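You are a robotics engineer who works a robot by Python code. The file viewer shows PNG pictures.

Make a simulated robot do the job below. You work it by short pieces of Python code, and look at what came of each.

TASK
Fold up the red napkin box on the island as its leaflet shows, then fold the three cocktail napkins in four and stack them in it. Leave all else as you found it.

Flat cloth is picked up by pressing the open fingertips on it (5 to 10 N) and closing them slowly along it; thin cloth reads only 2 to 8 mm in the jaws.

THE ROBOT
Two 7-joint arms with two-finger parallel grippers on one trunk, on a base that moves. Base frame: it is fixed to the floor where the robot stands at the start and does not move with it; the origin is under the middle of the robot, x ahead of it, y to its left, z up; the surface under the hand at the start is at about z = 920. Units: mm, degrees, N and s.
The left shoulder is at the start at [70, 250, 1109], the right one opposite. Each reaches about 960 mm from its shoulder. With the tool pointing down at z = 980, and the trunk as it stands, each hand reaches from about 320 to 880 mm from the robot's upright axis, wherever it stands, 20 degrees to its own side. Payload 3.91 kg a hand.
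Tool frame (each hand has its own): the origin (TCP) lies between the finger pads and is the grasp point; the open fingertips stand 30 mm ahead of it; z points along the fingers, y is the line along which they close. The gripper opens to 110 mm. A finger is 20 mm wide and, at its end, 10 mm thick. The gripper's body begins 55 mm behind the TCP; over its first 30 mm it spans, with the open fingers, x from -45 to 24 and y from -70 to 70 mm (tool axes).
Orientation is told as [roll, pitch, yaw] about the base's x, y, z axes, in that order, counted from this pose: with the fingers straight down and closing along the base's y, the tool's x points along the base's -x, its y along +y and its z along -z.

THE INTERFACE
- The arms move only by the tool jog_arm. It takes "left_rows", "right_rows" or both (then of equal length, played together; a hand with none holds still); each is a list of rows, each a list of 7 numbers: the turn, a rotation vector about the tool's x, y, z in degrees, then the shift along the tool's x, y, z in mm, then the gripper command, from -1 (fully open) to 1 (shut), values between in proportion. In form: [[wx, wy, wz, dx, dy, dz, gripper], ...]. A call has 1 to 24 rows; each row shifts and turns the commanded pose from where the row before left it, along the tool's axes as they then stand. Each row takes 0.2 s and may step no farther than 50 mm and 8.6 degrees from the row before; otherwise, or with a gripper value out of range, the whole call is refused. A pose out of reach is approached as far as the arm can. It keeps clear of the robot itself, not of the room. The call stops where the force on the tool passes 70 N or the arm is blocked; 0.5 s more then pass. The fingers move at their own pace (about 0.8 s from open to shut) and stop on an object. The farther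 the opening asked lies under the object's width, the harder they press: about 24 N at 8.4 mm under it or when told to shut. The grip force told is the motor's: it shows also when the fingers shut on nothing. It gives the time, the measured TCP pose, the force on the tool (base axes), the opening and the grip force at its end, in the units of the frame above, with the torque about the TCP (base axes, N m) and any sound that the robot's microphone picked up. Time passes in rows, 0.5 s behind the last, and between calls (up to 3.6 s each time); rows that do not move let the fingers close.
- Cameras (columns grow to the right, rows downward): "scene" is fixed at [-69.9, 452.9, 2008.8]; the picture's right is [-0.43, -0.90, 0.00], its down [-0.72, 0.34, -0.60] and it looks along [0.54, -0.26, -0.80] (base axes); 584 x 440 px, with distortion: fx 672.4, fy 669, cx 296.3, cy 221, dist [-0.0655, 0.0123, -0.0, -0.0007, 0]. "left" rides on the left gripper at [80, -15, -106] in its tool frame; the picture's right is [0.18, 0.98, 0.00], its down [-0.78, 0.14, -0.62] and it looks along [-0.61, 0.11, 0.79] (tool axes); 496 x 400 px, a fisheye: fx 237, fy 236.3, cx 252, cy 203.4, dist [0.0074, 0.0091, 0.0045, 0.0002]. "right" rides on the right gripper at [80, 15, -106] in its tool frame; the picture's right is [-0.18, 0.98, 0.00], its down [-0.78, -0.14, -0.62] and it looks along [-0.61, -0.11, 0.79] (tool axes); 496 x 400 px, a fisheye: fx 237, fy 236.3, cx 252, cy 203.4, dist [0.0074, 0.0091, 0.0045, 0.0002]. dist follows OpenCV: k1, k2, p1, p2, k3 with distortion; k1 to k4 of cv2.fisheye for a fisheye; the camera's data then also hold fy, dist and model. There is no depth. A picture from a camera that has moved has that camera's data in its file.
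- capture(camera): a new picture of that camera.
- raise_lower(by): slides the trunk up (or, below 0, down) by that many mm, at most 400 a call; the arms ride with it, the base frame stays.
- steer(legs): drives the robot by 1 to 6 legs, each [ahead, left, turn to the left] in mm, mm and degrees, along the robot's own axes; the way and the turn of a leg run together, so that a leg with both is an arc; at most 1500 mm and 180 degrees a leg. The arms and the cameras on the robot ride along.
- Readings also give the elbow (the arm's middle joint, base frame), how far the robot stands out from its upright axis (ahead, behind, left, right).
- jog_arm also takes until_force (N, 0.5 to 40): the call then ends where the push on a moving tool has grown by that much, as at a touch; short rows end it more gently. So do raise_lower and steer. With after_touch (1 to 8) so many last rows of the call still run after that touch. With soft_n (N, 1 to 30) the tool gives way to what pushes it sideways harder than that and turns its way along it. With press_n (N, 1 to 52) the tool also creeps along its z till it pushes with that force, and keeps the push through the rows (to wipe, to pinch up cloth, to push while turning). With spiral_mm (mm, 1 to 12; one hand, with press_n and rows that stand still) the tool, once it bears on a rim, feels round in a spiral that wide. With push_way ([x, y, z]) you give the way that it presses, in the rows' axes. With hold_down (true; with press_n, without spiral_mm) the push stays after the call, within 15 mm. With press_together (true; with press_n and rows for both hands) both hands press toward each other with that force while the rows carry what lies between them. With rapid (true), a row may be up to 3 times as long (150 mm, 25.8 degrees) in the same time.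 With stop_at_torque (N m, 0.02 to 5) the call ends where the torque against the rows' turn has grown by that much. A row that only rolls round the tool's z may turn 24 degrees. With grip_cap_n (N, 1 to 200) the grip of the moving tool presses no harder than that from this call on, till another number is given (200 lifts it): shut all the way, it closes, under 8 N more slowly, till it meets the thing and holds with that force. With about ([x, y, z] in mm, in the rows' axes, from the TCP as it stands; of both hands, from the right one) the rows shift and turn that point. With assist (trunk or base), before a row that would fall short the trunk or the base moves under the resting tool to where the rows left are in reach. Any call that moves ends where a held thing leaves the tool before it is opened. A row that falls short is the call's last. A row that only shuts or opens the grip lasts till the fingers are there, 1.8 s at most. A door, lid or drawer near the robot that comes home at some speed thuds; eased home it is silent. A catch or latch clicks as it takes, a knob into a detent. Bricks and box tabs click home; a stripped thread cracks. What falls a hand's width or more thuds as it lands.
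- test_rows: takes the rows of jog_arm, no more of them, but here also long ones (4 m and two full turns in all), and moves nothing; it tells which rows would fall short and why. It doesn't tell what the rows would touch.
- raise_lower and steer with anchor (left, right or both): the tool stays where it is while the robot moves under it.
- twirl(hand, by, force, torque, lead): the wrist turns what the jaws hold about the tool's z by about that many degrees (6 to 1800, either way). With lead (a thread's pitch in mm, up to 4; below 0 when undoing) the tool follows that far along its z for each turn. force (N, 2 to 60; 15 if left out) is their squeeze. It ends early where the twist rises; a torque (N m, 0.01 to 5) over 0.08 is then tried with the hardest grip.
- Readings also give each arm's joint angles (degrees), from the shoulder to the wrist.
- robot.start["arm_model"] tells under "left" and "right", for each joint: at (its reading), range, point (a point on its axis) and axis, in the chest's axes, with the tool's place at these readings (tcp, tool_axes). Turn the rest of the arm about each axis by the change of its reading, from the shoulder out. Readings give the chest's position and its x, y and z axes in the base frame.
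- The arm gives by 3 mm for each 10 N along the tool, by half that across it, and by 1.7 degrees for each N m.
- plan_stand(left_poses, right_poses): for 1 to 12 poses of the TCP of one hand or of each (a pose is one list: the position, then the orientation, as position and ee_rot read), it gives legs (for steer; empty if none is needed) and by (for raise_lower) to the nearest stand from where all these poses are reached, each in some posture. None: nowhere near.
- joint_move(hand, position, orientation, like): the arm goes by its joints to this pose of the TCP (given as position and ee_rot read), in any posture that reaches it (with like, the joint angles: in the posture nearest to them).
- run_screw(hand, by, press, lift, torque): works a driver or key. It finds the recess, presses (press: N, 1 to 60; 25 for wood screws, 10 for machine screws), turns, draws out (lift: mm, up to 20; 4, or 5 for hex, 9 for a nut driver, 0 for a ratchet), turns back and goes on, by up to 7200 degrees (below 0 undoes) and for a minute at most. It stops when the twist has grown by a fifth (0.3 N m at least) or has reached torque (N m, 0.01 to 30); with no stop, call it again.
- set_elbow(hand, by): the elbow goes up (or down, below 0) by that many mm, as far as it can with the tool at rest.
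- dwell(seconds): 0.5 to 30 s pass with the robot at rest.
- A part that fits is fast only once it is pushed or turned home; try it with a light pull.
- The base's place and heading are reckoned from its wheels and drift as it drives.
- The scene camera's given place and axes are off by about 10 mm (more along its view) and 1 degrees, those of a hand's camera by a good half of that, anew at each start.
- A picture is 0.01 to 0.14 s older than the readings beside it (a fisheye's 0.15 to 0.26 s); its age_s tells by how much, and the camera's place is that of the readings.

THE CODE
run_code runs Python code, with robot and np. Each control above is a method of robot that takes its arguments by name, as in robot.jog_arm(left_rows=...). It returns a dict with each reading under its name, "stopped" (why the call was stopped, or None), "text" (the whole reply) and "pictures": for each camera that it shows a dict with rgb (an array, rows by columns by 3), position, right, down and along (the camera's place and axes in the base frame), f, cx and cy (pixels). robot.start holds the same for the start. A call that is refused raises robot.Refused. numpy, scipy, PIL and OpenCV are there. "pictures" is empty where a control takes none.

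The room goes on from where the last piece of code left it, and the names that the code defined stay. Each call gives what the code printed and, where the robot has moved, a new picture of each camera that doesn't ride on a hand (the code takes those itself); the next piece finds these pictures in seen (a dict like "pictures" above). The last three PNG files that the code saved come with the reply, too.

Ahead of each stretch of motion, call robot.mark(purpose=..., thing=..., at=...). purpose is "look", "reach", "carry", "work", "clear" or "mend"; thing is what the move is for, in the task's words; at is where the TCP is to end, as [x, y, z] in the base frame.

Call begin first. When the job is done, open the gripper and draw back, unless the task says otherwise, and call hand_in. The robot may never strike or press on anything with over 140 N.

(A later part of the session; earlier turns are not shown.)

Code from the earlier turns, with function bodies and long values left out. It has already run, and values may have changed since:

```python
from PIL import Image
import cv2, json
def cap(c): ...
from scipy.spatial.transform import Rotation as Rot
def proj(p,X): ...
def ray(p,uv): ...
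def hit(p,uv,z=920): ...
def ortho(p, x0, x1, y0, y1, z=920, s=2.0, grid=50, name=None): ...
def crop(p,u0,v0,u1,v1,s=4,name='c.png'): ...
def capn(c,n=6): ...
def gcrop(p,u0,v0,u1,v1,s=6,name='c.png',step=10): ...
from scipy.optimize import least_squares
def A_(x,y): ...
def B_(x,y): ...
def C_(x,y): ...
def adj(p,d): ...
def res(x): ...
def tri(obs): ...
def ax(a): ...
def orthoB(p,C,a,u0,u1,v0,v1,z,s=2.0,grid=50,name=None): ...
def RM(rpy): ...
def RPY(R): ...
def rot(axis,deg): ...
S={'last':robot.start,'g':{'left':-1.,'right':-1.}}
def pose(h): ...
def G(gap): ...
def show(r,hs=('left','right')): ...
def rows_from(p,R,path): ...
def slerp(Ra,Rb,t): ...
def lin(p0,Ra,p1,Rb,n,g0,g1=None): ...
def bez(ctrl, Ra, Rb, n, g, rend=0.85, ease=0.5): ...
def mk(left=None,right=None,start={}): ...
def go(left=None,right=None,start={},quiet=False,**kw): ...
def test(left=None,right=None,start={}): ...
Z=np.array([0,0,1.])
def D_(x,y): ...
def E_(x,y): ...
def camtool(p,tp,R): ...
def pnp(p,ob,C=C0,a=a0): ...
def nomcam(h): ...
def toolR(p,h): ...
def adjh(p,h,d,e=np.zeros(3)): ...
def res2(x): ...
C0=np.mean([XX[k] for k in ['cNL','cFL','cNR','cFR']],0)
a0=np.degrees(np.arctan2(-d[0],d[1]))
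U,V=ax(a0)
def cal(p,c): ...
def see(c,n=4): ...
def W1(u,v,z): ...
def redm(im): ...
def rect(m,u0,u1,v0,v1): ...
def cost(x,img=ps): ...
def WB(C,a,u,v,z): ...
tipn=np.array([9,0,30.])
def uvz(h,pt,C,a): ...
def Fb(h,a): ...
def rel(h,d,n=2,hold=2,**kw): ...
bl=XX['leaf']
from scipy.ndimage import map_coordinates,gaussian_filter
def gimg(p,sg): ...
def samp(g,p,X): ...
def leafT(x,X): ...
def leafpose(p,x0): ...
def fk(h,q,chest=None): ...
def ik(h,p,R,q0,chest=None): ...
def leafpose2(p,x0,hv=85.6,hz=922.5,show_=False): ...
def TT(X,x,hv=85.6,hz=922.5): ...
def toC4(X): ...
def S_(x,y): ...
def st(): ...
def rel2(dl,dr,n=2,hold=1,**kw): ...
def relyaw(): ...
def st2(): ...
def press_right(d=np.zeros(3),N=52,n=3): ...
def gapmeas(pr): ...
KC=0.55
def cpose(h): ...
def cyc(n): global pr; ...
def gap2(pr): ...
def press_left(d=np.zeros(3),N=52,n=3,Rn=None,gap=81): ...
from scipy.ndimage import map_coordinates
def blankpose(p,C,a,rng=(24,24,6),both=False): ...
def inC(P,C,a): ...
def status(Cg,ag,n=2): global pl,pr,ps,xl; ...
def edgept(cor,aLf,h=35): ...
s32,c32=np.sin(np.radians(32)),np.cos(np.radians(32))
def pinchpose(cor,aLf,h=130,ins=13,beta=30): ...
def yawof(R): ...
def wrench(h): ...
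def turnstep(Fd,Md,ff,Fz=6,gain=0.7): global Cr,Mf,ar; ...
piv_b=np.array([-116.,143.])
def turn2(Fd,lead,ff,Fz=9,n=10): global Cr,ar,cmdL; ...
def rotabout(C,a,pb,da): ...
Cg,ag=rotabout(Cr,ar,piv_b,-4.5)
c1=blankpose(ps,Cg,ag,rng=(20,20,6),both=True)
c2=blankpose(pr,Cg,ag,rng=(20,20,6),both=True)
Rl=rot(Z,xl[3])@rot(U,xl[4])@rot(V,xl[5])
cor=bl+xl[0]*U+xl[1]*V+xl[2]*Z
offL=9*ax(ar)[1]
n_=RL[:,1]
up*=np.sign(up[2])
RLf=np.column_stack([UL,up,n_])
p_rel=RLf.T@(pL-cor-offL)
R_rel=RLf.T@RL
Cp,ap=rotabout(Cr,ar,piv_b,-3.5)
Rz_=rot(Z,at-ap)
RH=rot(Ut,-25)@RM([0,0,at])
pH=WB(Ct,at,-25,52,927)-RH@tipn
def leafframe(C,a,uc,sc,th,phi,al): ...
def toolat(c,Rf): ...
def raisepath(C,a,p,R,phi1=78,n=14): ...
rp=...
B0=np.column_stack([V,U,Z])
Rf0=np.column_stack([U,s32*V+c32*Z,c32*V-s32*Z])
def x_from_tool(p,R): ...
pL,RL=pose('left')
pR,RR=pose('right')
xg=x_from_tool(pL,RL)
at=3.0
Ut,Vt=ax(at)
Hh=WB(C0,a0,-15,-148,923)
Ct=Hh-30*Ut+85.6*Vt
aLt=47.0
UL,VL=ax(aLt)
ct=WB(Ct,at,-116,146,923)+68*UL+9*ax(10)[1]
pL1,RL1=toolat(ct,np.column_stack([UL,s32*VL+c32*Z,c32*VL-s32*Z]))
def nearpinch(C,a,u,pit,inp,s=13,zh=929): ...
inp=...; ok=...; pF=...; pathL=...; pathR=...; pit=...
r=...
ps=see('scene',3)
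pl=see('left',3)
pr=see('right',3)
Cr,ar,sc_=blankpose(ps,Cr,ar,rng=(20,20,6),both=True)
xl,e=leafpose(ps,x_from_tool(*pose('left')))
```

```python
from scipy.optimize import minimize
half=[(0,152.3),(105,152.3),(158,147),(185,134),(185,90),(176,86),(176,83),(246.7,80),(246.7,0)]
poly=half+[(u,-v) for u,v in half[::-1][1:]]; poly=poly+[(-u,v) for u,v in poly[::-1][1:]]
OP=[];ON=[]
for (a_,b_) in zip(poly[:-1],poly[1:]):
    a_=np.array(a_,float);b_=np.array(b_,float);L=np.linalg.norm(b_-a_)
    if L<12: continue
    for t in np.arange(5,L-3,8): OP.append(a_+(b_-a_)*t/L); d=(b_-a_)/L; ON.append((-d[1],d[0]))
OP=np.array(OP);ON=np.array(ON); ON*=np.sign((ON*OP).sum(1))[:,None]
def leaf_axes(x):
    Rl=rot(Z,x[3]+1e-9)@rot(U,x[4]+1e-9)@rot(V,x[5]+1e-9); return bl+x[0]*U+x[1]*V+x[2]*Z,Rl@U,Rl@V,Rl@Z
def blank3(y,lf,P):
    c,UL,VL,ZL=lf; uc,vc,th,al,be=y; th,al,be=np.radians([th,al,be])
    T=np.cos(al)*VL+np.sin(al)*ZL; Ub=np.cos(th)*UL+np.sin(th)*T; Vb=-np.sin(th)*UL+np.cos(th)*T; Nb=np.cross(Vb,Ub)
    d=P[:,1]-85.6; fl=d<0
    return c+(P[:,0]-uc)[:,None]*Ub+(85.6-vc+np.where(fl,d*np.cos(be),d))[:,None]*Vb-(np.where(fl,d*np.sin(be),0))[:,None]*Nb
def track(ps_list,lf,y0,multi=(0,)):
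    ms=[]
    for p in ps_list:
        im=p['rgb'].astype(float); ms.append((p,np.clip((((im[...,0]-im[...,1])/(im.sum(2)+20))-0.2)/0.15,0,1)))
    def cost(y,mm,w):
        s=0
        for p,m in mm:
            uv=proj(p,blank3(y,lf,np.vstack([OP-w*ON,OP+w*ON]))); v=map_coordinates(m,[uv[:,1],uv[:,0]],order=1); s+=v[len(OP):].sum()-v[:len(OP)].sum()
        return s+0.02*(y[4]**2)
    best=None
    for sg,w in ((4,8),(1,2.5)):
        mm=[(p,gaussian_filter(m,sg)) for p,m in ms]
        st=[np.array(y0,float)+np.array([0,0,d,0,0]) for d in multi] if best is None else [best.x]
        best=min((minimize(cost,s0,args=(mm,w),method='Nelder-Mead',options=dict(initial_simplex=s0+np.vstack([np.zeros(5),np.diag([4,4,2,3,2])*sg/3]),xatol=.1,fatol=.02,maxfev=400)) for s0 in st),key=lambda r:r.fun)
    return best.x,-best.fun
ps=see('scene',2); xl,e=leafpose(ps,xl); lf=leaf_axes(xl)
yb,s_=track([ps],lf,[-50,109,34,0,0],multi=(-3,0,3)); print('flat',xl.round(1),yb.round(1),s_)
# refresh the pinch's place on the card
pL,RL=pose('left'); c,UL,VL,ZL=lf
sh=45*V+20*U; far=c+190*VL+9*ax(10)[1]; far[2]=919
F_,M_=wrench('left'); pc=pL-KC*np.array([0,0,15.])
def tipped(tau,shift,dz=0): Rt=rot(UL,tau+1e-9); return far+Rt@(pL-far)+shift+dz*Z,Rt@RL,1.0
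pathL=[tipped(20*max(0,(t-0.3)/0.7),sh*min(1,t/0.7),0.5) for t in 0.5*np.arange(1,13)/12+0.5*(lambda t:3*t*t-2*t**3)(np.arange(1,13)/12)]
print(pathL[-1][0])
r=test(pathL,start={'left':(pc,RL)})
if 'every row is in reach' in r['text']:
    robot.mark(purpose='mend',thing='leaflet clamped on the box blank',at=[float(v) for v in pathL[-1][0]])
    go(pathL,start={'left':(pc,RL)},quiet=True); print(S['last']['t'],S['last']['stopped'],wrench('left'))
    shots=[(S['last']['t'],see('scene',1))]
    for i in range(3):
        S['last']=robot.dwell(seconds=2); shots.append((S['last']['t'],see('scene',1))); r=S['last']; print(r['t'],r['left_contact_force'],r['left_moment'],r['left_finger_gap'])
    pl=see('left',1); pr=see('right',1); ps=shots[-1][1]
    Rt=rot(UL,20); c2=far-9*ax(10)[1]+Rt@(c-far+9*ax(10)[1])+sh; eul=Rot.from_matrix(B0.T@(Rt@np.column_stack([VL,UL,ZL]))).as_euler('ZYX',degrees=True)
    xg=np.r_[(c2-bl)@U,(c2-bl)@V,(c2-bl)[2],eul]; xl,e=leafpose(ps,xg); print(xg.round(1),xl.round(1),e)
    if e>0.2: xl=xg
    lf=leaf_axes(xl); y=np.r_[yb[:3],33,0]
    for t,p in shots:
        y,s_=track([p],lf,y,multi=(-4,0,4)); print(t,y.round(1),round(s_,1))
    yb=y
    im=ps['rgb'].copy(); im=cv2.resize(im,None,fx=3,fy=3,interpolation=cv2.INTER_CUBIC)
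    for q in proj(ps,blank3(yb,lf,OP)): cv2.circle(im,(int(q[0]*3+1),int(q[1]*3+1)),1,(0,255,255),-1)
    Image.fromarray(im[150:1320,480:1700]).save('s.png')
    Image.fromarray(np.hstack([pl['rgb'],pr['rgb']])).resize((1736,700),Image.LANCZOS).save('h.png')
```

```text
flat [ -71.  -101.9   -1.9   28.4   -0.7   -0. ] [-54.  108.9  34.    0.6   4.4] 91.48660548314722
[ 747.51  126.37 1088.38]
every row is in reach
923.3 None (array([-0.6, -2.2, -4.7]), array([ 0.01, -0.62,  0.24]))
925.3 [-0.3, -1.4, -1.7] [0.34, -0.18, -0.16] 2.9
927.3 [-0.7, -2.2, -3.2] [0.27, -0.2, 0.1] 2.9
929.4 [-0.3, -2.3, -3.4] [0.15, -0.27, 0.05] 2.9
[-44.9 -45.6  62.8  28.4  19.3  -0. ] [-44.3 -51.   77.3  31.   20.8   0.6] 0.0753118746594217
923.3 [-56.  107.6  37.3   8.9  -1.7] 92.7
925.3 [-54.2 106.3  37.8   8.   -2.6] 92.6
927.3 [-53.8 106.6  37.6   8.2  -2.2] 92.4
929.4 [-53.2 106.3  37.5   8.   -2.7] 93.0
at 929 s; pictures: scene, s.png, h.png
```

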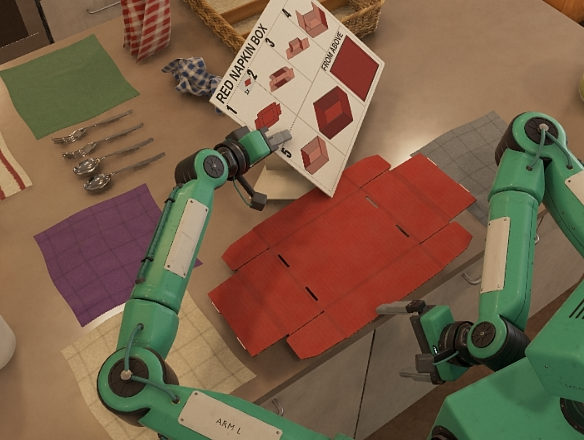

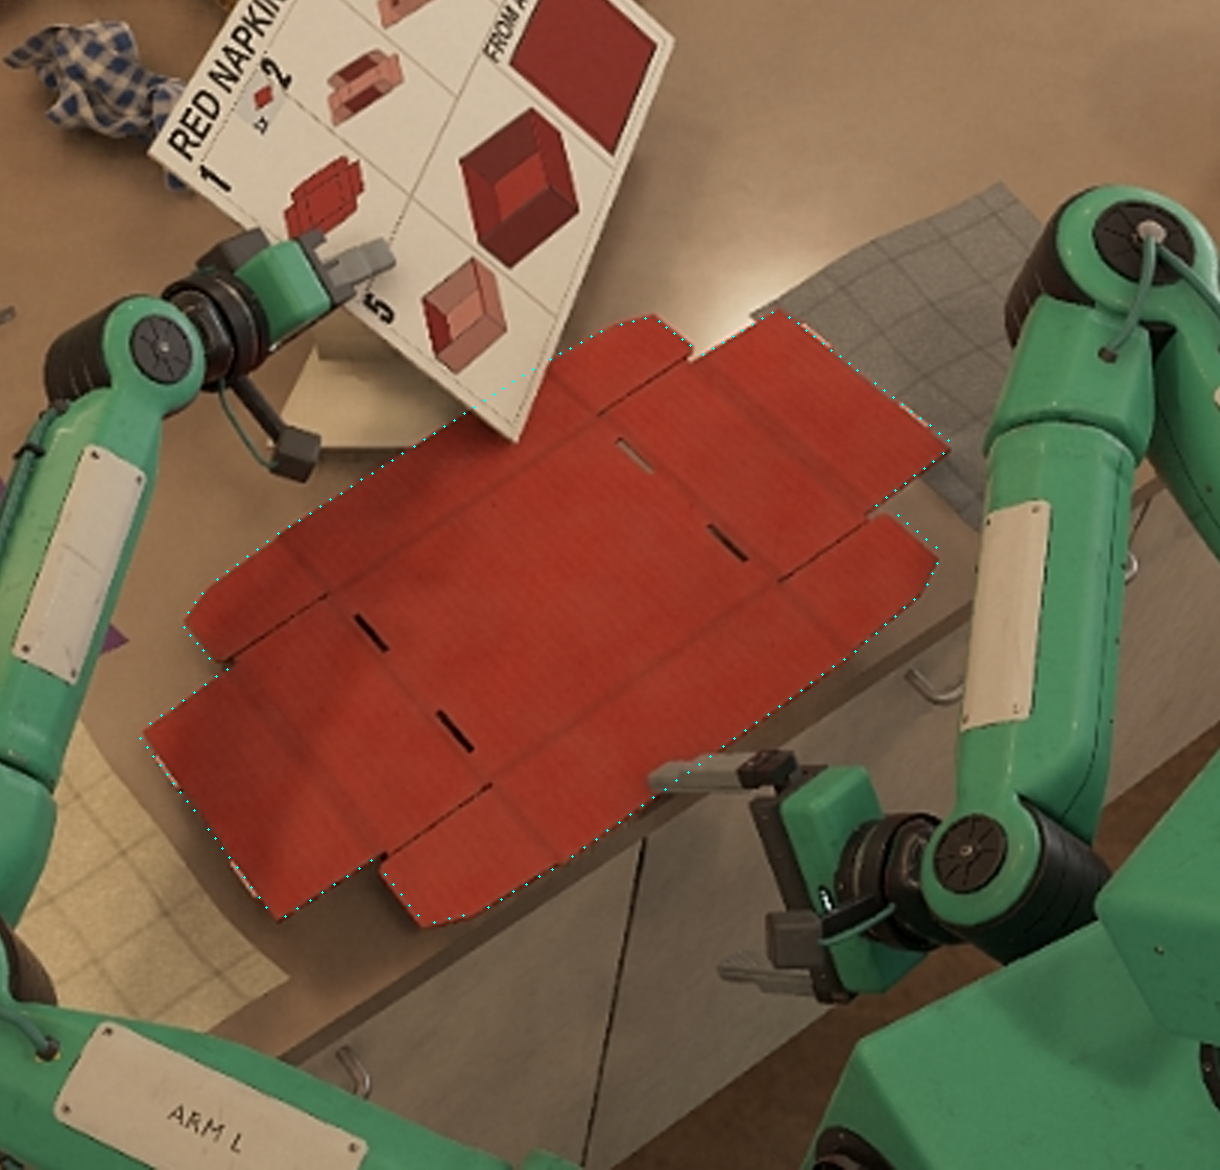

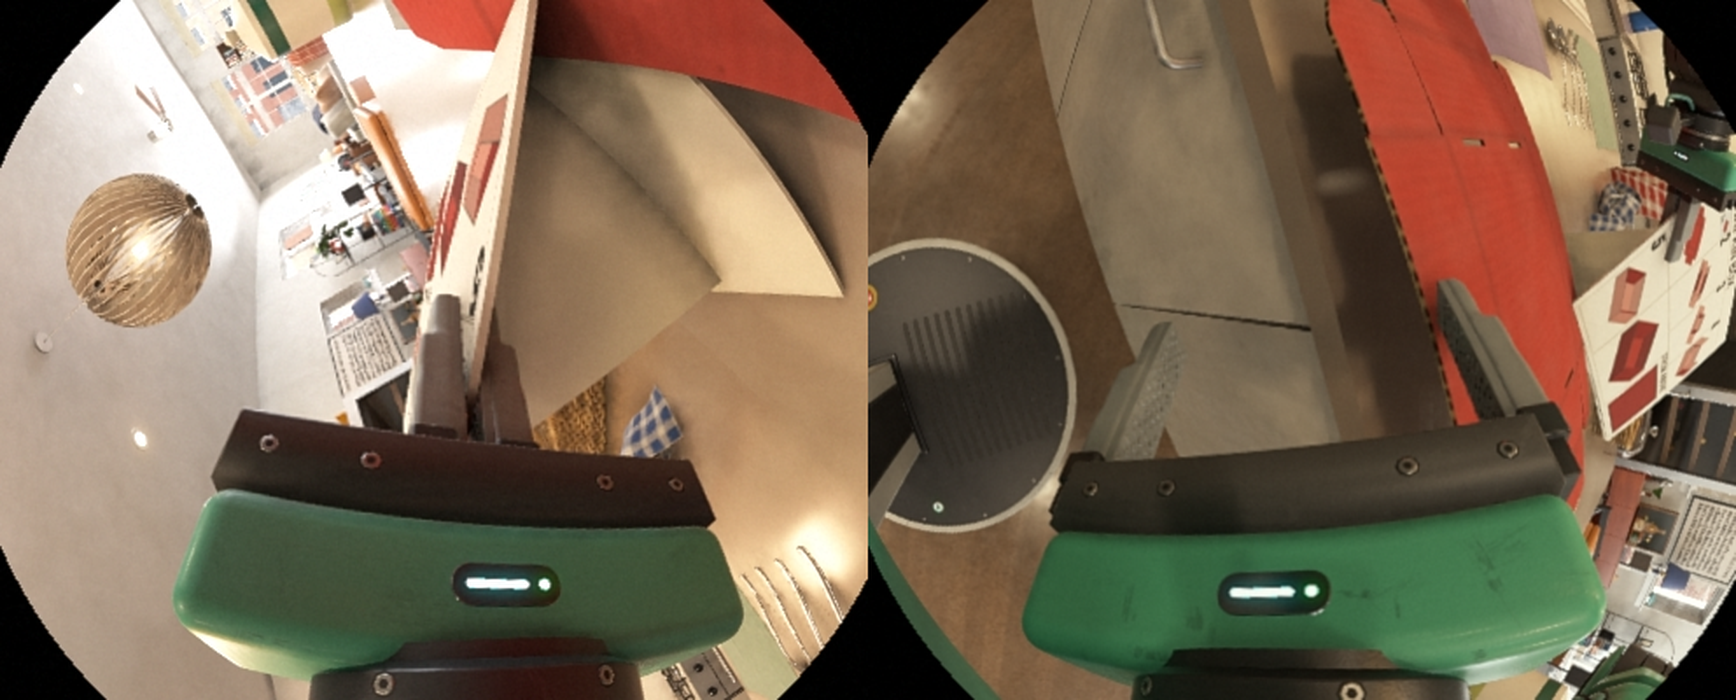

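```python
def blank6(x,P):
    R=Rot.from_rotvec(np.radians(x[3:6])).as_matrix(); Vb,Ub,Nb=R.T; be=np.radians(x[6]); bn=np.radians(x[7])
    d=P[:,1]-85.6; w=d>0; dn=-P[:,1]-85.6; wn=dn>0
    v=np.where(w,85.6+d*np.cos(be),np.where(wn,-85.6-dn*np.cos(bn),P[:,1])); h=np.where(w,d*np.sin(be),0)+np.where(wn,dn*np.sin(bn),0)
    return x[:3]+P[:,0][:,None]*Ub+v[:,None]*Vb+h[:,None]*Nb
def redm(p): im=p['rgb'].astype(float); return np.clip((((im[...,0]-im[...,1])/(im.sum(2)+20))-0.2)/0.15,0,1)
def fit6(pics,x0,free=8,it=(10,5,3)):
    x=np.array(x0,float); ms=[gaussian_filter(redm(p),0.8) for p in pics]
    for rg in it:
        obs=[]; ts=np.linspace(-rg,rg,21)
        for p,m in zip(pics,ms):
            Q=(OP[:,None,:]+ts[None,:,None]*ON[:,None,:]).reshape(-1,2); uv=proj(p,blank6(x,Q)).reshape(len(OP),len(ts),2)
            v=map_coordinates(m,[uv[...,1],uv[...,0]],order=1,cval=-1); lum=map_coordinates(p['rgb'].astype(float).sum(2),[uv[...,1],uv[...,0]],order=1)
            ok=(v[:,0]>0.85)&(v[:,-1]<0.15)&(v.min(1)>-0.01)&(lum[:,-1]>40)
            te=-rg+2*rg*(v.sum(1)-0.5)/(len(ts)-1); idx=np.where(ok)[0]
            e=proj(p,blank6(x,OP[idx]+te[idx,None]*ON[idx])); tg=np.stack([-ON[idx,1],ON[idx,0]],1)
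            t2=proj(p,blank6(x,OP[idx]+te[idx,None]*ON[idx]+tg))-e; n2=np.stack([-t2[:,1],t2[:,0]],1); n2/=np.linalg.norm(n2,axis=1)[:,None]
            obs.append((p,idx,e,n2))
        def f(y): return np.concatenate([((proj(p,blank6(y,OP[idx]))-e)*n2).sum(1) for p,idx,e,n2 in obs]+[0.15*(y[6:]-x0[6:])])
        s=least_squares(f,x,loss='soft_l1',f_scale=0.5); x=s.x
    return x,[len(o[1]) for o in obs],np.sqrt(np.mean(s.fun**2))
def x6_from(yb,lf):
    P=blank3(yb,lf,np.array([[0,0],[1,0],[0,1.]])); Ub=P[1]-P[0]; Vb=P[2]-P[0]
    return np.r_[P[0],np.degrees(Rot.from_matrix(np.column_stack([Vb,Ub,np.cross(Vb,Ub)])).as_rotvec()),yb[4],0]
ps=see('scene',3); pr=see('right',3); pl=see('left',3)
yb,s_=track([ps],lf,yb); print(yb.round(1))
x0=x6_from(yb,lf); print(x0.round(1))
print(fit6([ps],x0))
xb,n_,e=fit6([ps,pr],x0,it=(25,15,8,4)); print(xb.round(1),n_,e)
print(blank6(xb,np.array([[70,-152.],[70,-85.6],[-53,106],[-116,146],[-185,-140],[247,0]])).round())
ims=[]
for p in (pr,pl):
    im=cv2.resize(p['rgb'],None,fx=2,fy=2,interpolation=cv2.INTER_CUBIC)
    for q in proj(p,blank6(xb,OP)): cv2.circle(im,(int(q[0]*2),int(q[1]*2)),1,(0,255,255),-1)
    ims.append(im)
Image.fromarray(np.hstack(ims)).save('h.png'); print(pose('right')[0],RPY(pose('right')[1]),pose('left')[0])
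```

```text
[-52.6 107.1  36.8   8.4  -2.1]
[ 519.2   91.8 1011.9   -7.6    7.6    9.8   -2.1    0. ]
(array([527.84,  88.17, 995.96,  -9.35,   6.24,   8.84,  -2.11,  -0.69]), [93], np.float64(0.13190171951548527))
[527.9  88.3 996.   -9.2   6.3   8.9  -2.1  -0.8] [154, 17] 0.33750903158245
[[ 367.  134. 1003.]
 [ 432.  144.  996.]
 [ 641.   52.  991.]
 [ 690.   -4.  994.]
 [ 420. -112. 1040.]
 [ 488.  329.  959.]]
[313.6  87.  999.6] [ 43.8  14.9 -73.4] [ 748.7  125.6 1086.3]
at 933 s; pictures: h.png
```

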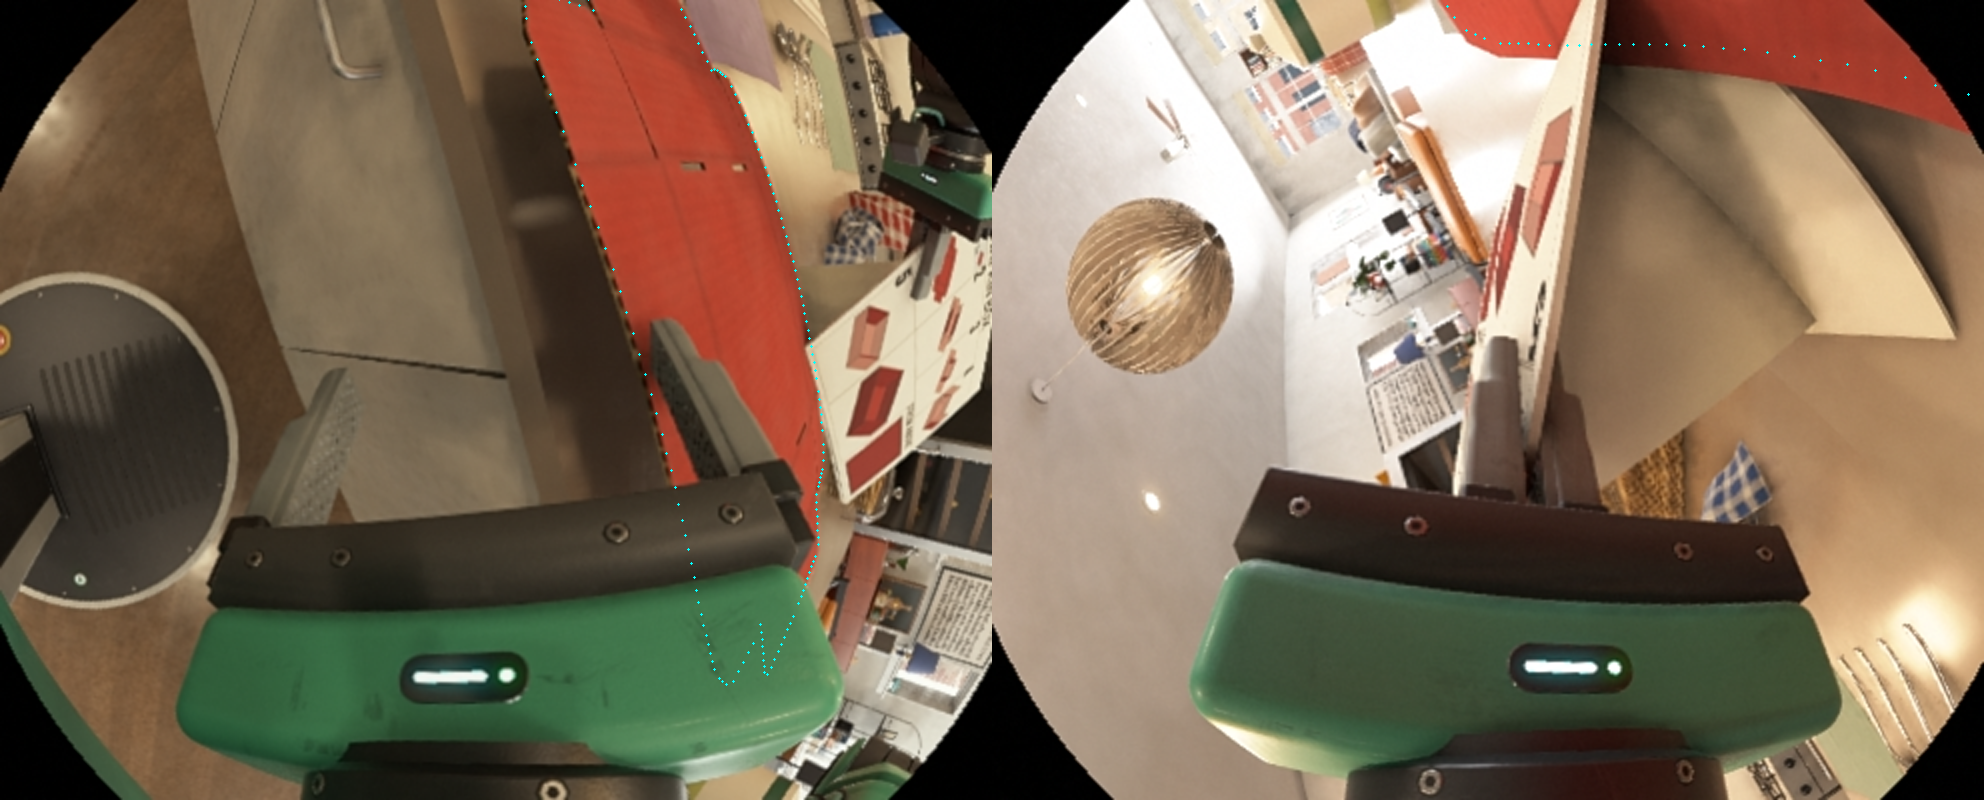

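```python
Rb=Rot.from_rotvec(np.radians(xb[3:6])).as_matrix(); Vb,Ub,Nb=Rb.T
pR,RR=pose('right'); ok=False
for dg,ut in ((35,65),(42,65),(42,40),(50,40)):
    zt=np.cos(np.radians(dg))*Vb+np.sin(np.radians(dg))*Ub; RF=np.column_stack([np.cross(Nb,zt),Nb,zt])
    dep=min(38,85*np.cos(np.radians(dg))-45*np.sin(np.radians(dg))-5)
    pF=blank6(xb,np.array([[ut,-152.3+dep]]))[0]-1.5*Nb-30*zt
    pathR=bez([pR,0.5*(pR+pF)-12*Vb,pF],RR,RF,9,lambda t:G(110-60*max(0,t-0.6)/0.4),rend=0.8)+[(pF,RF,1.0)]*2
    r=robot.test_rows(**mk(None,pathR)); print(dg,dep,pF.round(),RPY(RF).round(),r['text'][:200])
    if 'every row is in reach' in r['text']: ok=True; break
assert ok
robot.mark(purpose='mend',thing='near wall of the box blank, to hold it against the leaflet',at=[float(v) for v in pF])
go(right=pathR,quiet=True); print(S['last']['t'],S['last']['stopped'],S['last']['right_finger_gap'],wrench('left'),wrench('right'))
def meas(full=False):
    global xb,xl,ps
    ps=see('scene',2 if full else 1); xb,n_,e=fit6([ps],xb,it=(10,5,3))
    if full: xl,e2=leafpose(ps,xl)
    return xb
def relpose():
    c,UL,VL,ZL=leaf_axes(xl); R=Rot.from_rotvec(np.radians(xb[3:6])).as_matrix(); Vb,Ub,Nb=R.T
    be=np.radians(xb[6]); W=np.cos(be)*Vb+np.sin(be)*Nb; Nw=np.cross(W,Ub)
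    cam=ps['position']; h0=xb[:3]+85.6*Vb; cc=cam+(c-cam)*((h0-cam)@Nw)/((c-cam)@Nw)
    return np.array([(cc-h0)@Ub,85.6+(cc-h0)@W,np.degrees(np.arctan2(-UL@W,UL@Ub)),np.degrees(np.arcsin(-VL@Nw)),np.degrees(np.arcsin(UL@Nw))])
meas(True); print(xb.round(1),xl.round(1),relpose().round(1))
def pullstep(Fd,ff,n=9,lat=0.35):
    p,R=pose('left'); F,Mo=wrench('left'); H=pose('right')[0]; Nb=Rot.from_rotvec(np.radians(xb[3:6])).as_matrix()[:,2]
    d=p-H; d/=np.linalg.norm(d); er=F-(-Fd*d-2.5*Z); ea=(er@d)*d
    pv=blank6(xb,np.array([piv_b]))[0]; Rr=rot(Nb,ff+1e-9)
    dp=KC*(0.8*ea+lat*(er-ea))+(Rr@(p-pv)+pv-p)
    if np.linalg.norm(dp)>8: dp*=8/np.linalg.norm(dp)
    go(left=lin(p,R,p+dp,Rr@R,n,1.0)+[(p+dp,Rr@R,1.0)]*3,quiet=True); meas()
    p,R=pose('left'); F,Mo=wrench('left'); Fr,Mr=wrench('right'); Rb=Rot.from_rotvec(np.radians(xb[3:6])).as_matrix(); Pb=Rb.T@(p-xb[:3])
    print(S['last']['t'],'blank',xb.round(1),'P',Pb[[1,0,2]].round(1),'F',F.round(),'M',Mo,S['last']['left_finger_gap'],'| R',Fr.round(),Mr,S['last']['right_finger_gap'],S['last']['stopped'],flush=True)
    return Pb[[1,0,2]]
piv_b=np.array([-112.,147.])
robot.mark(purpose='mend',thing='leaflet clamped on the box blank',at=[float(v) for v in pose('left')[0]])
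if not S['last']['stopped'] and S['last']['right_finger_gap']>1:
    for i in range(6):
        pullstep(12,-1.0 if i else 0)
        if S['last']['stopped'] or xb[6]<-15: break
meas(True); print(xb.round(1),xl.round(1),relpose().round(1))
pl=see('left',1); pr=see('right',1)
Image.fromarray(np.hstack([pl['rgb'],pr['rgb']])).resize((1736,700),Image.LANCZOS).save('h.png')
Image.fromarray(ps['rgb'][60:420,160:560]).resize((1000,900),Image.LANCZOS).save('s.png')
```

```text
35 38 [ 384.  114. 1004.] [ 79.  -3. -46.] right hand would fall short: row 7, 8, 9 (row 7: joint 4, 5 at its end (1 is at the shoulder); short by 8.0 mm and 6.0 degrees; another posture of the arm reaches the last pose; with assist the robot 
42 28.05643287942989 [ 376.  111. 1005.] [ 79.  -2. -39.] right hand would fall short: row 3, 5, 8 (row 3: joint 4 at its end (1 is at the shoulder); short by 3.0 mm and 3.0 degrees; another posture of the arm reaches the last pose; with assist the robot loo
42 28.05643287942989 [ 381.   86. 1009.] [ 79.  -2. -39.] right hand would fall short: row 3, 4, 5, 6, 7 (row 3: joint 4 at its end (1 is at the shoulder); short by 6.0 mm and 6.0 degrees; another posture of the arm reaches the last pose; with assist the rob
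50 15.16494688300184 [ 371.   82. 1010.] [ 79.  -0. -31.] right hand would fall short: row 2, 3, 4, 5, 6, 7 (row 2: joint 4 at its end (1 is at the shoulder); short by 4.0 mm and 6.0 degrees; the last pose is in reach with the trunk moved by 50.0 mm; with as
Traceback (most recent call last):
  File "code84", line 10, in <module>
    assert ok
           ^^
AssertionError
at 937 s; pictures: scene
```

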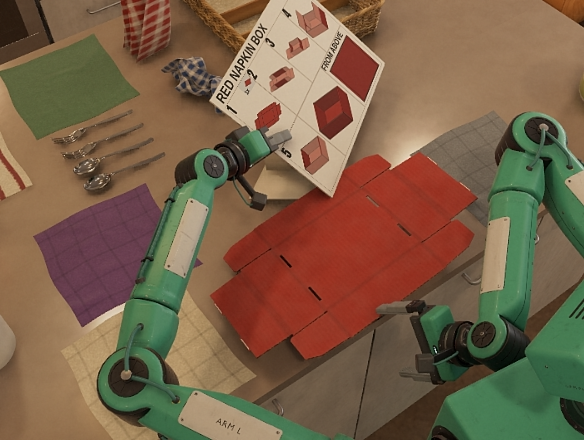

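```python
print(S['last']['right_joint angles'],[j['range'] for j in robot.start['arm_model']['right']['joints']] if 'joints' in robot.start['arm_model']['right'] else robot.start['arm_model']['right'])
ps=see('scene',2); xb,n_,e=fit6([ps],xb); print(xb.round(1))
Rb=Rot.from_rotvec(np.radians(xb[3:6])).as_matrix(); Vb,Ub,Nb=Rb.T
pR,RR=pose('right')
def rpinch(dg,ut,pit,shift):
    Rp=rot(Ub,pit+1e-9); W=Rp@Vb; N_=Rp@Nb
    zt=np.cos(np.radians(dg))*W+np.sin(np.radians(dg))*Ub; RF=np.column_stack([np.cross(N_,zt),N_,zt])
    dep=min(40,85*np.cos(np.radians(dg))-45*np.sin(np.radians(dg))-5)
    pF=blank6(xb,np.array([[ut,-85.6]]))[0]-(66.7-dep)*W-1.5*Nb-30*zt+shift
    return bez([pR,0.5*(pR+pF)-12*Vb,pF],RR,RF,9,lambda t:G(110-60*max(0,t-0.6)/0.4),rend=0.8)+[(pF,RF,1.0)]*2
for sh in (0*U,40*U+10*V):
  for dg,ut,pit in ((35,88,0),(25,88,0),(35,88,15),(25,88,20),(35,88,25)):
    pa=rpinch(dg,ut,pit,sh); r=robot.test_rows(**mk(None,pa)); print(sh.round(),dg,ut,pit,pa[-1][0].round(),r['text'][:170])
```

```text
[98.9, 0.6, -88.9, 141.6, -127.1, 99.2, 38.9] {'at': [116.5, 33.86, -90.43, 108.55, -64.58, 96.54, -104.12], 'range': [[-66.0, 170.0], [-23.0, 147.0], [-147.0, 147.0], [2.0, 144.0], [-164.0, 164.0], [-115.0, 115.0], [-172.0, 172.0]], 'point': [[66.1, -175.5, 0.4], [66.1, -251.1, 0.3], [155.1, -318.0, 45.0], [372.8, -457.5, 154.3], [418.4, -348.6, 176.3], [478.5, -106.0, 204.8], [478.8, -106.1, 149.8]], 'axis': [[0.0, -1.0, -0.001], [0.4494, 0.0009, -0.8933], [0.7418, -0.5575, 0.3727], [-0.4457, 0.0053, 0.8952], [0.239, 0.9644, 0.1133], [-0.9705, 0.2411, -0.0051], [0.0048, -0.0018, -1.0]], 'slides': [False, False, False, False, False, False, False], 'tcp': [479.4, -106.3, 14.8], 'tool_axes': [[-1.0, -0.0029, -0.0048], [-0.0029, 1.0, -0.0018], [0.0048, -0.0018, -1.0]]}
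[526.5  84.  996.7  -8.9   6.3  10.1  -1.9  -0.7]
[-0.  0.  0.] 35 88 0 [ 378.  130. 1002.] right hand would fall short: row 7, 8, 9 (row 7: joint 5 at its end (1 is at the shoulder); short by 8.0 mm and 6.0 degrees; another posture of the arm reaches the last p
[-0.  0.  0.] 25 88 0 [ 376.  134. 1001.] right hand would fall short: row 2, 3 (row 2: the arm would meet the robot's body; short by 7.0 mm and 5.0 degrees; another posture of the arm reaches the last pose; with
[-0.  0.  0.] 35 88 15 [ 381.  132. 1015.] every row is in reach
[-0.  0.  0.] 25 88 20 [ 381.  137. 1019.] every row is in reach
[-0.  0.  0.] 35 88 25 [ 385.  134. 1023.] every row is in reach
[-1. 41.  0.] 35 88 0 [ 377.  171. 1002.] right hand would fall short: row 7, 8, 9 (row 7: joint 5 at its end (1 is at the shoulder); short by 6.0 mm and 3.0 degrees; another posture of the arm reaches the last p
[-1. 41.  0.] 25 88 0 [ 375.  175. 1001.] right hand would fall short: row 2, 3, 4 (row 2: the arm would meet the robot's body; short by 11.0 mm and 6.0 degrees; another posture of the arm reaches the last pose; 
[-1. 41.  0.] 35 88 15 [ 380.  173. 1015.] every row is in reach
[-1. 41.  0.] 25 88 20 [ 380.  179. 1019.] every row is in reach
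[-1. 41.  0.] 35 88 25 [ 384.  175. 1023.] every row is in reach
at 941 s; pictures: scene
```

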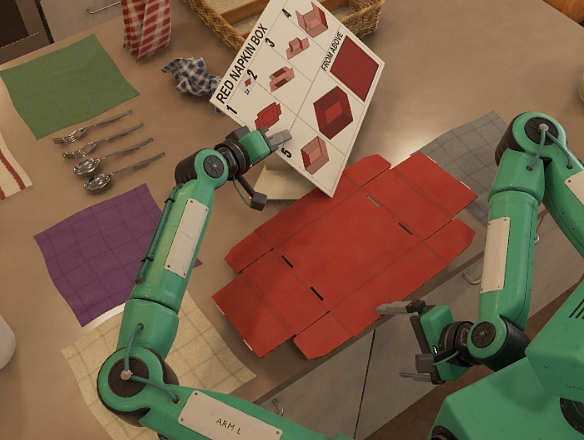

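```python
ps=see('scene',2); xb,n_,e=fit6([ps],xb); Rb=Rot.from_rotvec(np.radians(xb[3:6])).as_matrix(); Vb,Ub,Nb=Rb.T
pathR=rpinch(35,85,18,0*U); r=test(None,pathR); assert 'every row is in reach' in r['text']
def meas(full=False):
    global xb,xl,ps
    ps=see('scene',2 if full else 1); xb,n_,e=fit6([ps],xb,it=(10,5,3))
    if full: xl,e2=leafpose(ps,xl)
    return xb
def relpose():
    c,UL,VL,ZL=leaf_axes(xl); R=Rot.from_rotvec(np.radians(xb[3:6])).as_matrix(); Vb,Ub,Nb=R.T
    be=np.radians(xb[6]); W=np.cos(be)*Vb+np.sin(be)*Nb; Nw=np.cross(W,Ub)
    cam=ps['position']; h0=xb[:3]+85.6*Vb; cc=cam+(c-cam)*((h0-cam)@Nw)/((c-cam)@Nw)
    return np.array([(cc-h0)@Ub,85.6+(cc-h0)@W,np.degrees(np.arctan2(-UL@W,UL@Ub)),np.degrees(np.arcsin(-VL@Nw)),np.degrees(np.arcsin(UL@Nw))])
def pullstep(Fd,ff,n=9,lat=0.35):
    p,R=pose('left'); F,Mo=wrench('left'); H=pose('right')[0]; Nb=Rot.from_rotvec(np.radians(xb[3:6])).as_matrix()[:,2]
    d=p-H; d/=np.linalg.norm(d); er=F-(-Fd*d-2.5*Z); ea=(er@d)*d
    pv=blank6(xb,np.array([piv_b]))[0]; Rr=rot(Nb,ff+1e-9)
    dp=KC*(0.8*ea+lat*(er-ea))+(Rr@(p-pv)+pv-p)
    if np.linalg.norm(dp)>8: dp*=8/np.linalg.norm(dp)
    go(left=lin(p,R,p+dp,Rr@R,n,1.0)+[(p+dp,Rr@R,1.0)]*3,quiet=True); meas()
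    p,R=pose('left'); F,Mo=wrench('left'); Fr,Mr=wrench('right'); Rb=Rot.from_rotvec(np.radians(xb[3:6])).as_matrix(); Pb=Rb.T@(p-xb[:3])
    print(S['last']['t'],'blank',xb.round(1),'P',Pb[[1,0,2]].round(1),'F',F.round(),'M',Mo,S['last']['left_finger_gap'],'| R',Fr.round(),Mr,S['last']['right_finger_gap'],S['last']['stopped'],flush=True)
    return Pb[[1,0,2]]
robot.mark(purpose='mend',thing='near wall of the box blank, to hold it against the leaflet',at=[float(v) for v in pathR[-1][0]])
go(right=pathR,quiet=True); print(S['last']['t'],S['last']['stopped'],S['last']['right_finger_gap'],wrench('left'),wrench('right'))
xb[7]=18
meas(True); print(xb.round(1),xl.round(1),relpose().round(1))
piv_b=np.array([-112.,147.])
robot.mark(purpose='mend',thing='leaflet clamped on the box blank',at=[float(v) for v in pose('left')[0]])
if not S['last']['stopped'] and S['last']['right_finger_gap']>1:
    for i in range(6):
        pullstep(12,-1.0 if i else 0)
        if S['last']['stopped'] or xb[6]<-15: break
meas(True); print(xb.round(1),xl.round(1),relpose().round(1))
pl=see('left',1); pr=see('right',1)
Image.fromarray(np.hstack([pl['rgb'],pr['rgb']])).resize((1488,600),Image.LANCZOS).save('h.png')
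Image.fromarray(ps['rgb'][60:420,160:560]).resize((1000,900),Image.LANCZOS).save('s.png')
```

```text
every row is in reach
947.6 None 2.9 (array([-0.45, -2.32, -1.39]), array([ 0.69, -0.25,  0.1 ])) (array([1.46, 0.14, 2.24]), array([ 0.28, -0.4 ,  0.26]))
[523.6  77.5 997.8  -8.6   6.8  12.4  -1.5  17.6] [-43.3 -51.8  76.7  30.8  20.5   0.5] [-48.3 109.8  34.2   8.5   1.9]
950.2 blank [525.1  76.9 999.   -8.7   6.   12.5  -3.5  18.1] P [-16.4 219.8 113.7] F [-4. -1. -4.] M [-0.35 -0.32 -0.08] 2.9 | R [ 4. -0.  2.] [ 0.7  -0.43  0.54] 2.9 None
953.2 blank [527.3  76.4 997.8  -8.5   5.2  12.8  -4.6  20. ] P [-18.3 224.9 112.7] F [-4. -1. -2.] M [-0.26 -0.51 -0.48] 3.0 | R [ 4. -1.  2.] [ 0.12  0.01 -0.17] 2.2 None
956.1 blank [530.1  75.5 997.5  -7.8   5.2  12.8  -3.9  19.5] P [-18.1 227.  113.6] F [-3. -1. -3.] M [-0.69 -0.72 -0.35] 2.4 | R [ 4. -0.  2.] [ 1.2  -0.76  0.22] 3.0 None
958.7 blank [533.9  73.8 994.9  -7.4   4.2  13.   -4.8  20.7] P [-18.7 231.1 112.9] F [-3. -2. -2.] M [-0.35 -0.46 -0.24] 2.9 | R [ 4. -0.  2.] [0.04 0.3  0.09] 2.9 None
961.6 blank [535.7  72.8 996.3  -7.1   4.3  13.1  -4.7  20.9] P [-19.8 234.7 113.2] F [-3. -2. -3.] M [-0.28 -0.14 -0.03] 3.0 | R [ 3. -1.  2.] [ 0.88 -0.37 -0.02] 3.0 None
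964.5 blank [539.6  71.  995.3  -6.8   3.5  13.3  -5.8  21.3] P [-20.5 238.9 111.9] F [-3. -1. -3.] M [ 0.66 -0.33  0.23] 2.9 | R [ 4. -0.  2.] [ 0.38 -0.2  -0.03] 2.9 None
[539.8  70.7 994.9  -6.8   3.6  13.2  -5.3  21.1] [-42.2 -34.3  80.1  24.2  20.9   0.6] [-40.3 115.2  27.    9.4   1.9]
at 967 s; pictures: scene, h.png, s.png
```

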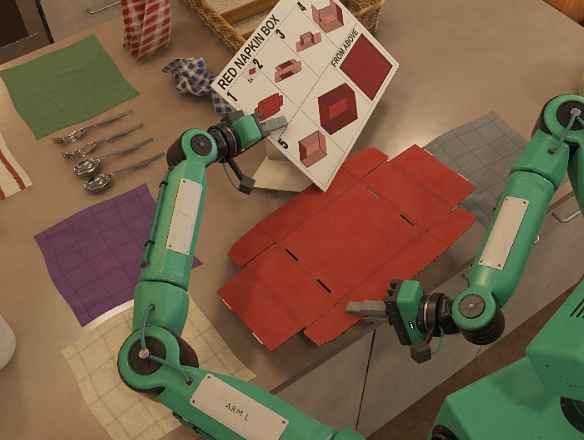

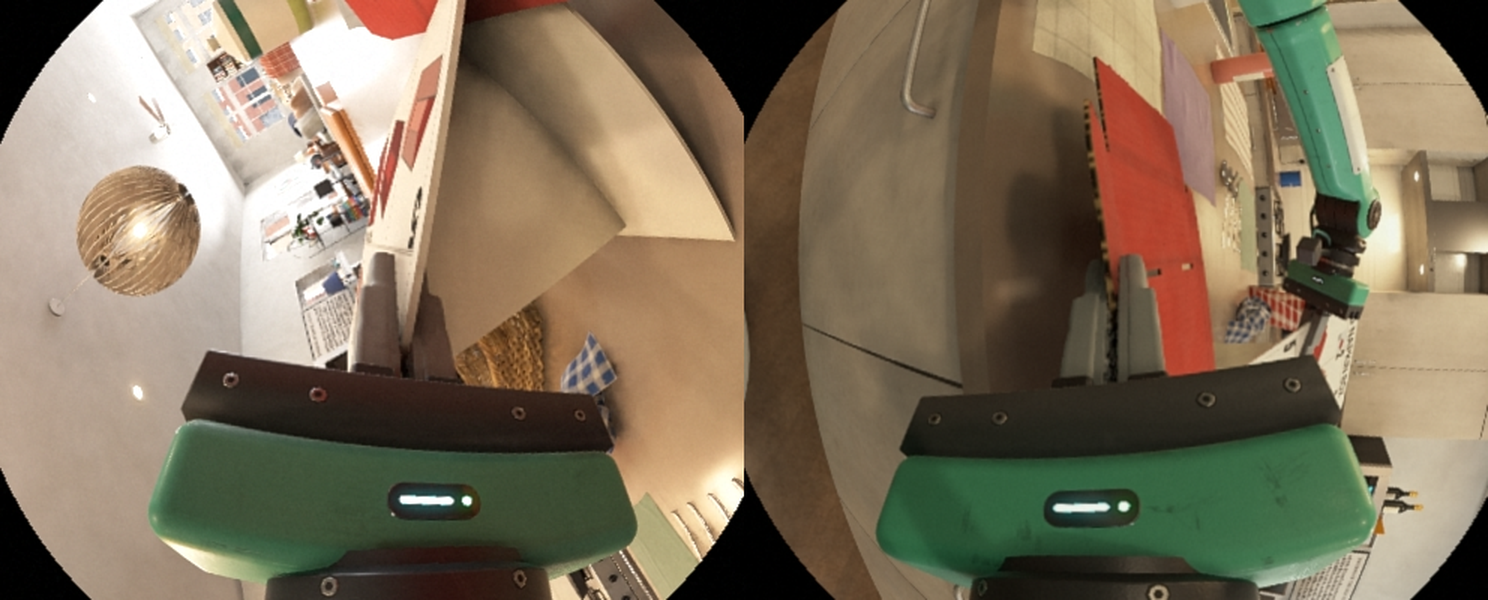

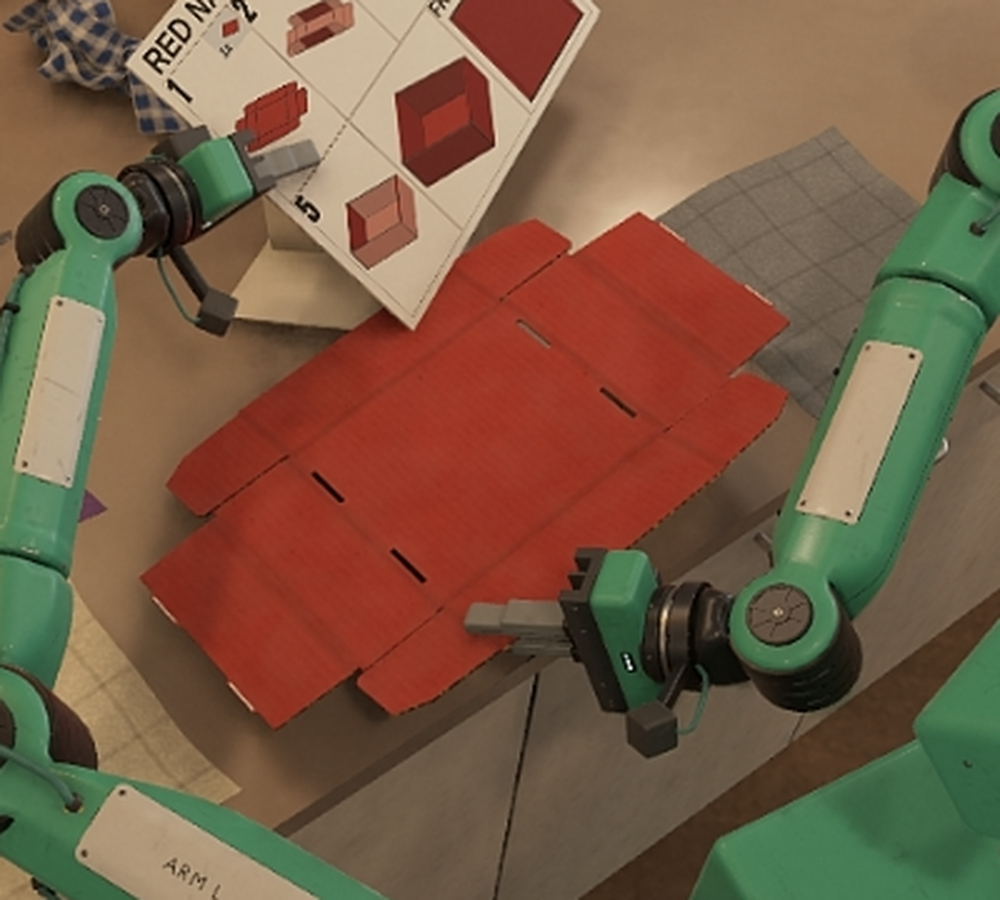

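```python
meas(); Rb=Rot.from_rotvec(np.radians(xb[3:6])).as_matrix(); Vb,Ub,Nb=Rb.T
pR,RR=pose('right'); hg=blank6(xb,np.array([[0,-85.6]]))[0]-1.5*Nb
N_=RR[:,1]; Uw=Ub-N_*(Ub@N_); Uw/=np.linalg.norm(Uw); W=np.cross(Uw,N_); tip=pR+30*RR[:,2]
print('tip: u %.1f, from hinge %.1f, off plane %.1f'%((tip-hg)@Uw,-(tip-hg)@W,(tip-hg)@N_),'fold',np.degrees(np.arcsin(N_@Vb)))
ok=False
for dg in (20,25,30):
    zt=np.cos(np.radians(dg))*W+np.sin(np.radians(dg))*Uw; RF=np.column_stack([np.cross(N_,zt),N_,zt])
    dep=min(54,85*np.cos(np.radians(dg))-45*np.sin(np.radians(dg))-5)
    tp=tip+(-(66.7-dep)-(tip-hg)@W)*W+(75-(tip-hg)@Uw)*Uw; pF=tp-30*zt
    hgp=hg+N_*((tip-hg)@N_)
    pa=[(pR,RR,G(18))]+lin(pR,RR,pF,RF,4,G(18))+[(pF,RF,1.0)]
    for t in np.arange(1,11)/10:
        s=0.5*t+0.5*(3*t*t-2*t**3); Rr=rot(Ub,56*s); pa.append((hgp+Rr@(pF-hgp),Rr@RF,1.0))
    r=robot.test_rows(**mk(None,pa)); print(dg,dep,pa[-1][0].round(),r['text'][:200])
    if 'every row is in reach' in r['text']: ok=True; break
assert ok
robot.mark(purpose='mend',thing='near wall of the box blank, to hold it against the leaflet',at=[float(v) for v in pa[-1][0]])
go(right=pa,quiet=True); print(S['last']['t'],S['last']['stopped'],S['last']['right_finger_gap'],wrench('left'),wrench('right'))
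xb[7]=76
meas(True); print(xb.round(1),xl.round(1),relpose().round(1))
pl=see('left',1); pr=see('right',1)
Image.fromarray(np.hstack([pl['rgb'],pr['rgb']])).resize((1488,600),Image.LANCZOS).save('h.png')
Image.fromarray(ps['rgb'][60:420,160:560]).resize((1000,900),Image.LANCZOS).save('s.png')
```

```text
tip: u 106.1, from hinge 38.2, off plane 5.1 fold 20.521042768684126
20 54 [ 438.  114. 1037.] every row is in reach
973.2 None 3.0 (array([ 1.7, -3. ,  1.9]), array([ 0.25, -0.58,  0.26])) (array([-1.7,  0.1,  1.8]), array([-0.05, -0.07, -0.48]))
[544.8  68.1 992.   -6.3   3.9  12.8  -3.8  76. ] [-43.5 -32.2  76.1  24.8  19.8   0.6] [-36.7 112.8  27.9   9.6   1.8]
at 975 s; pictures: scene, h.png, s.png
```

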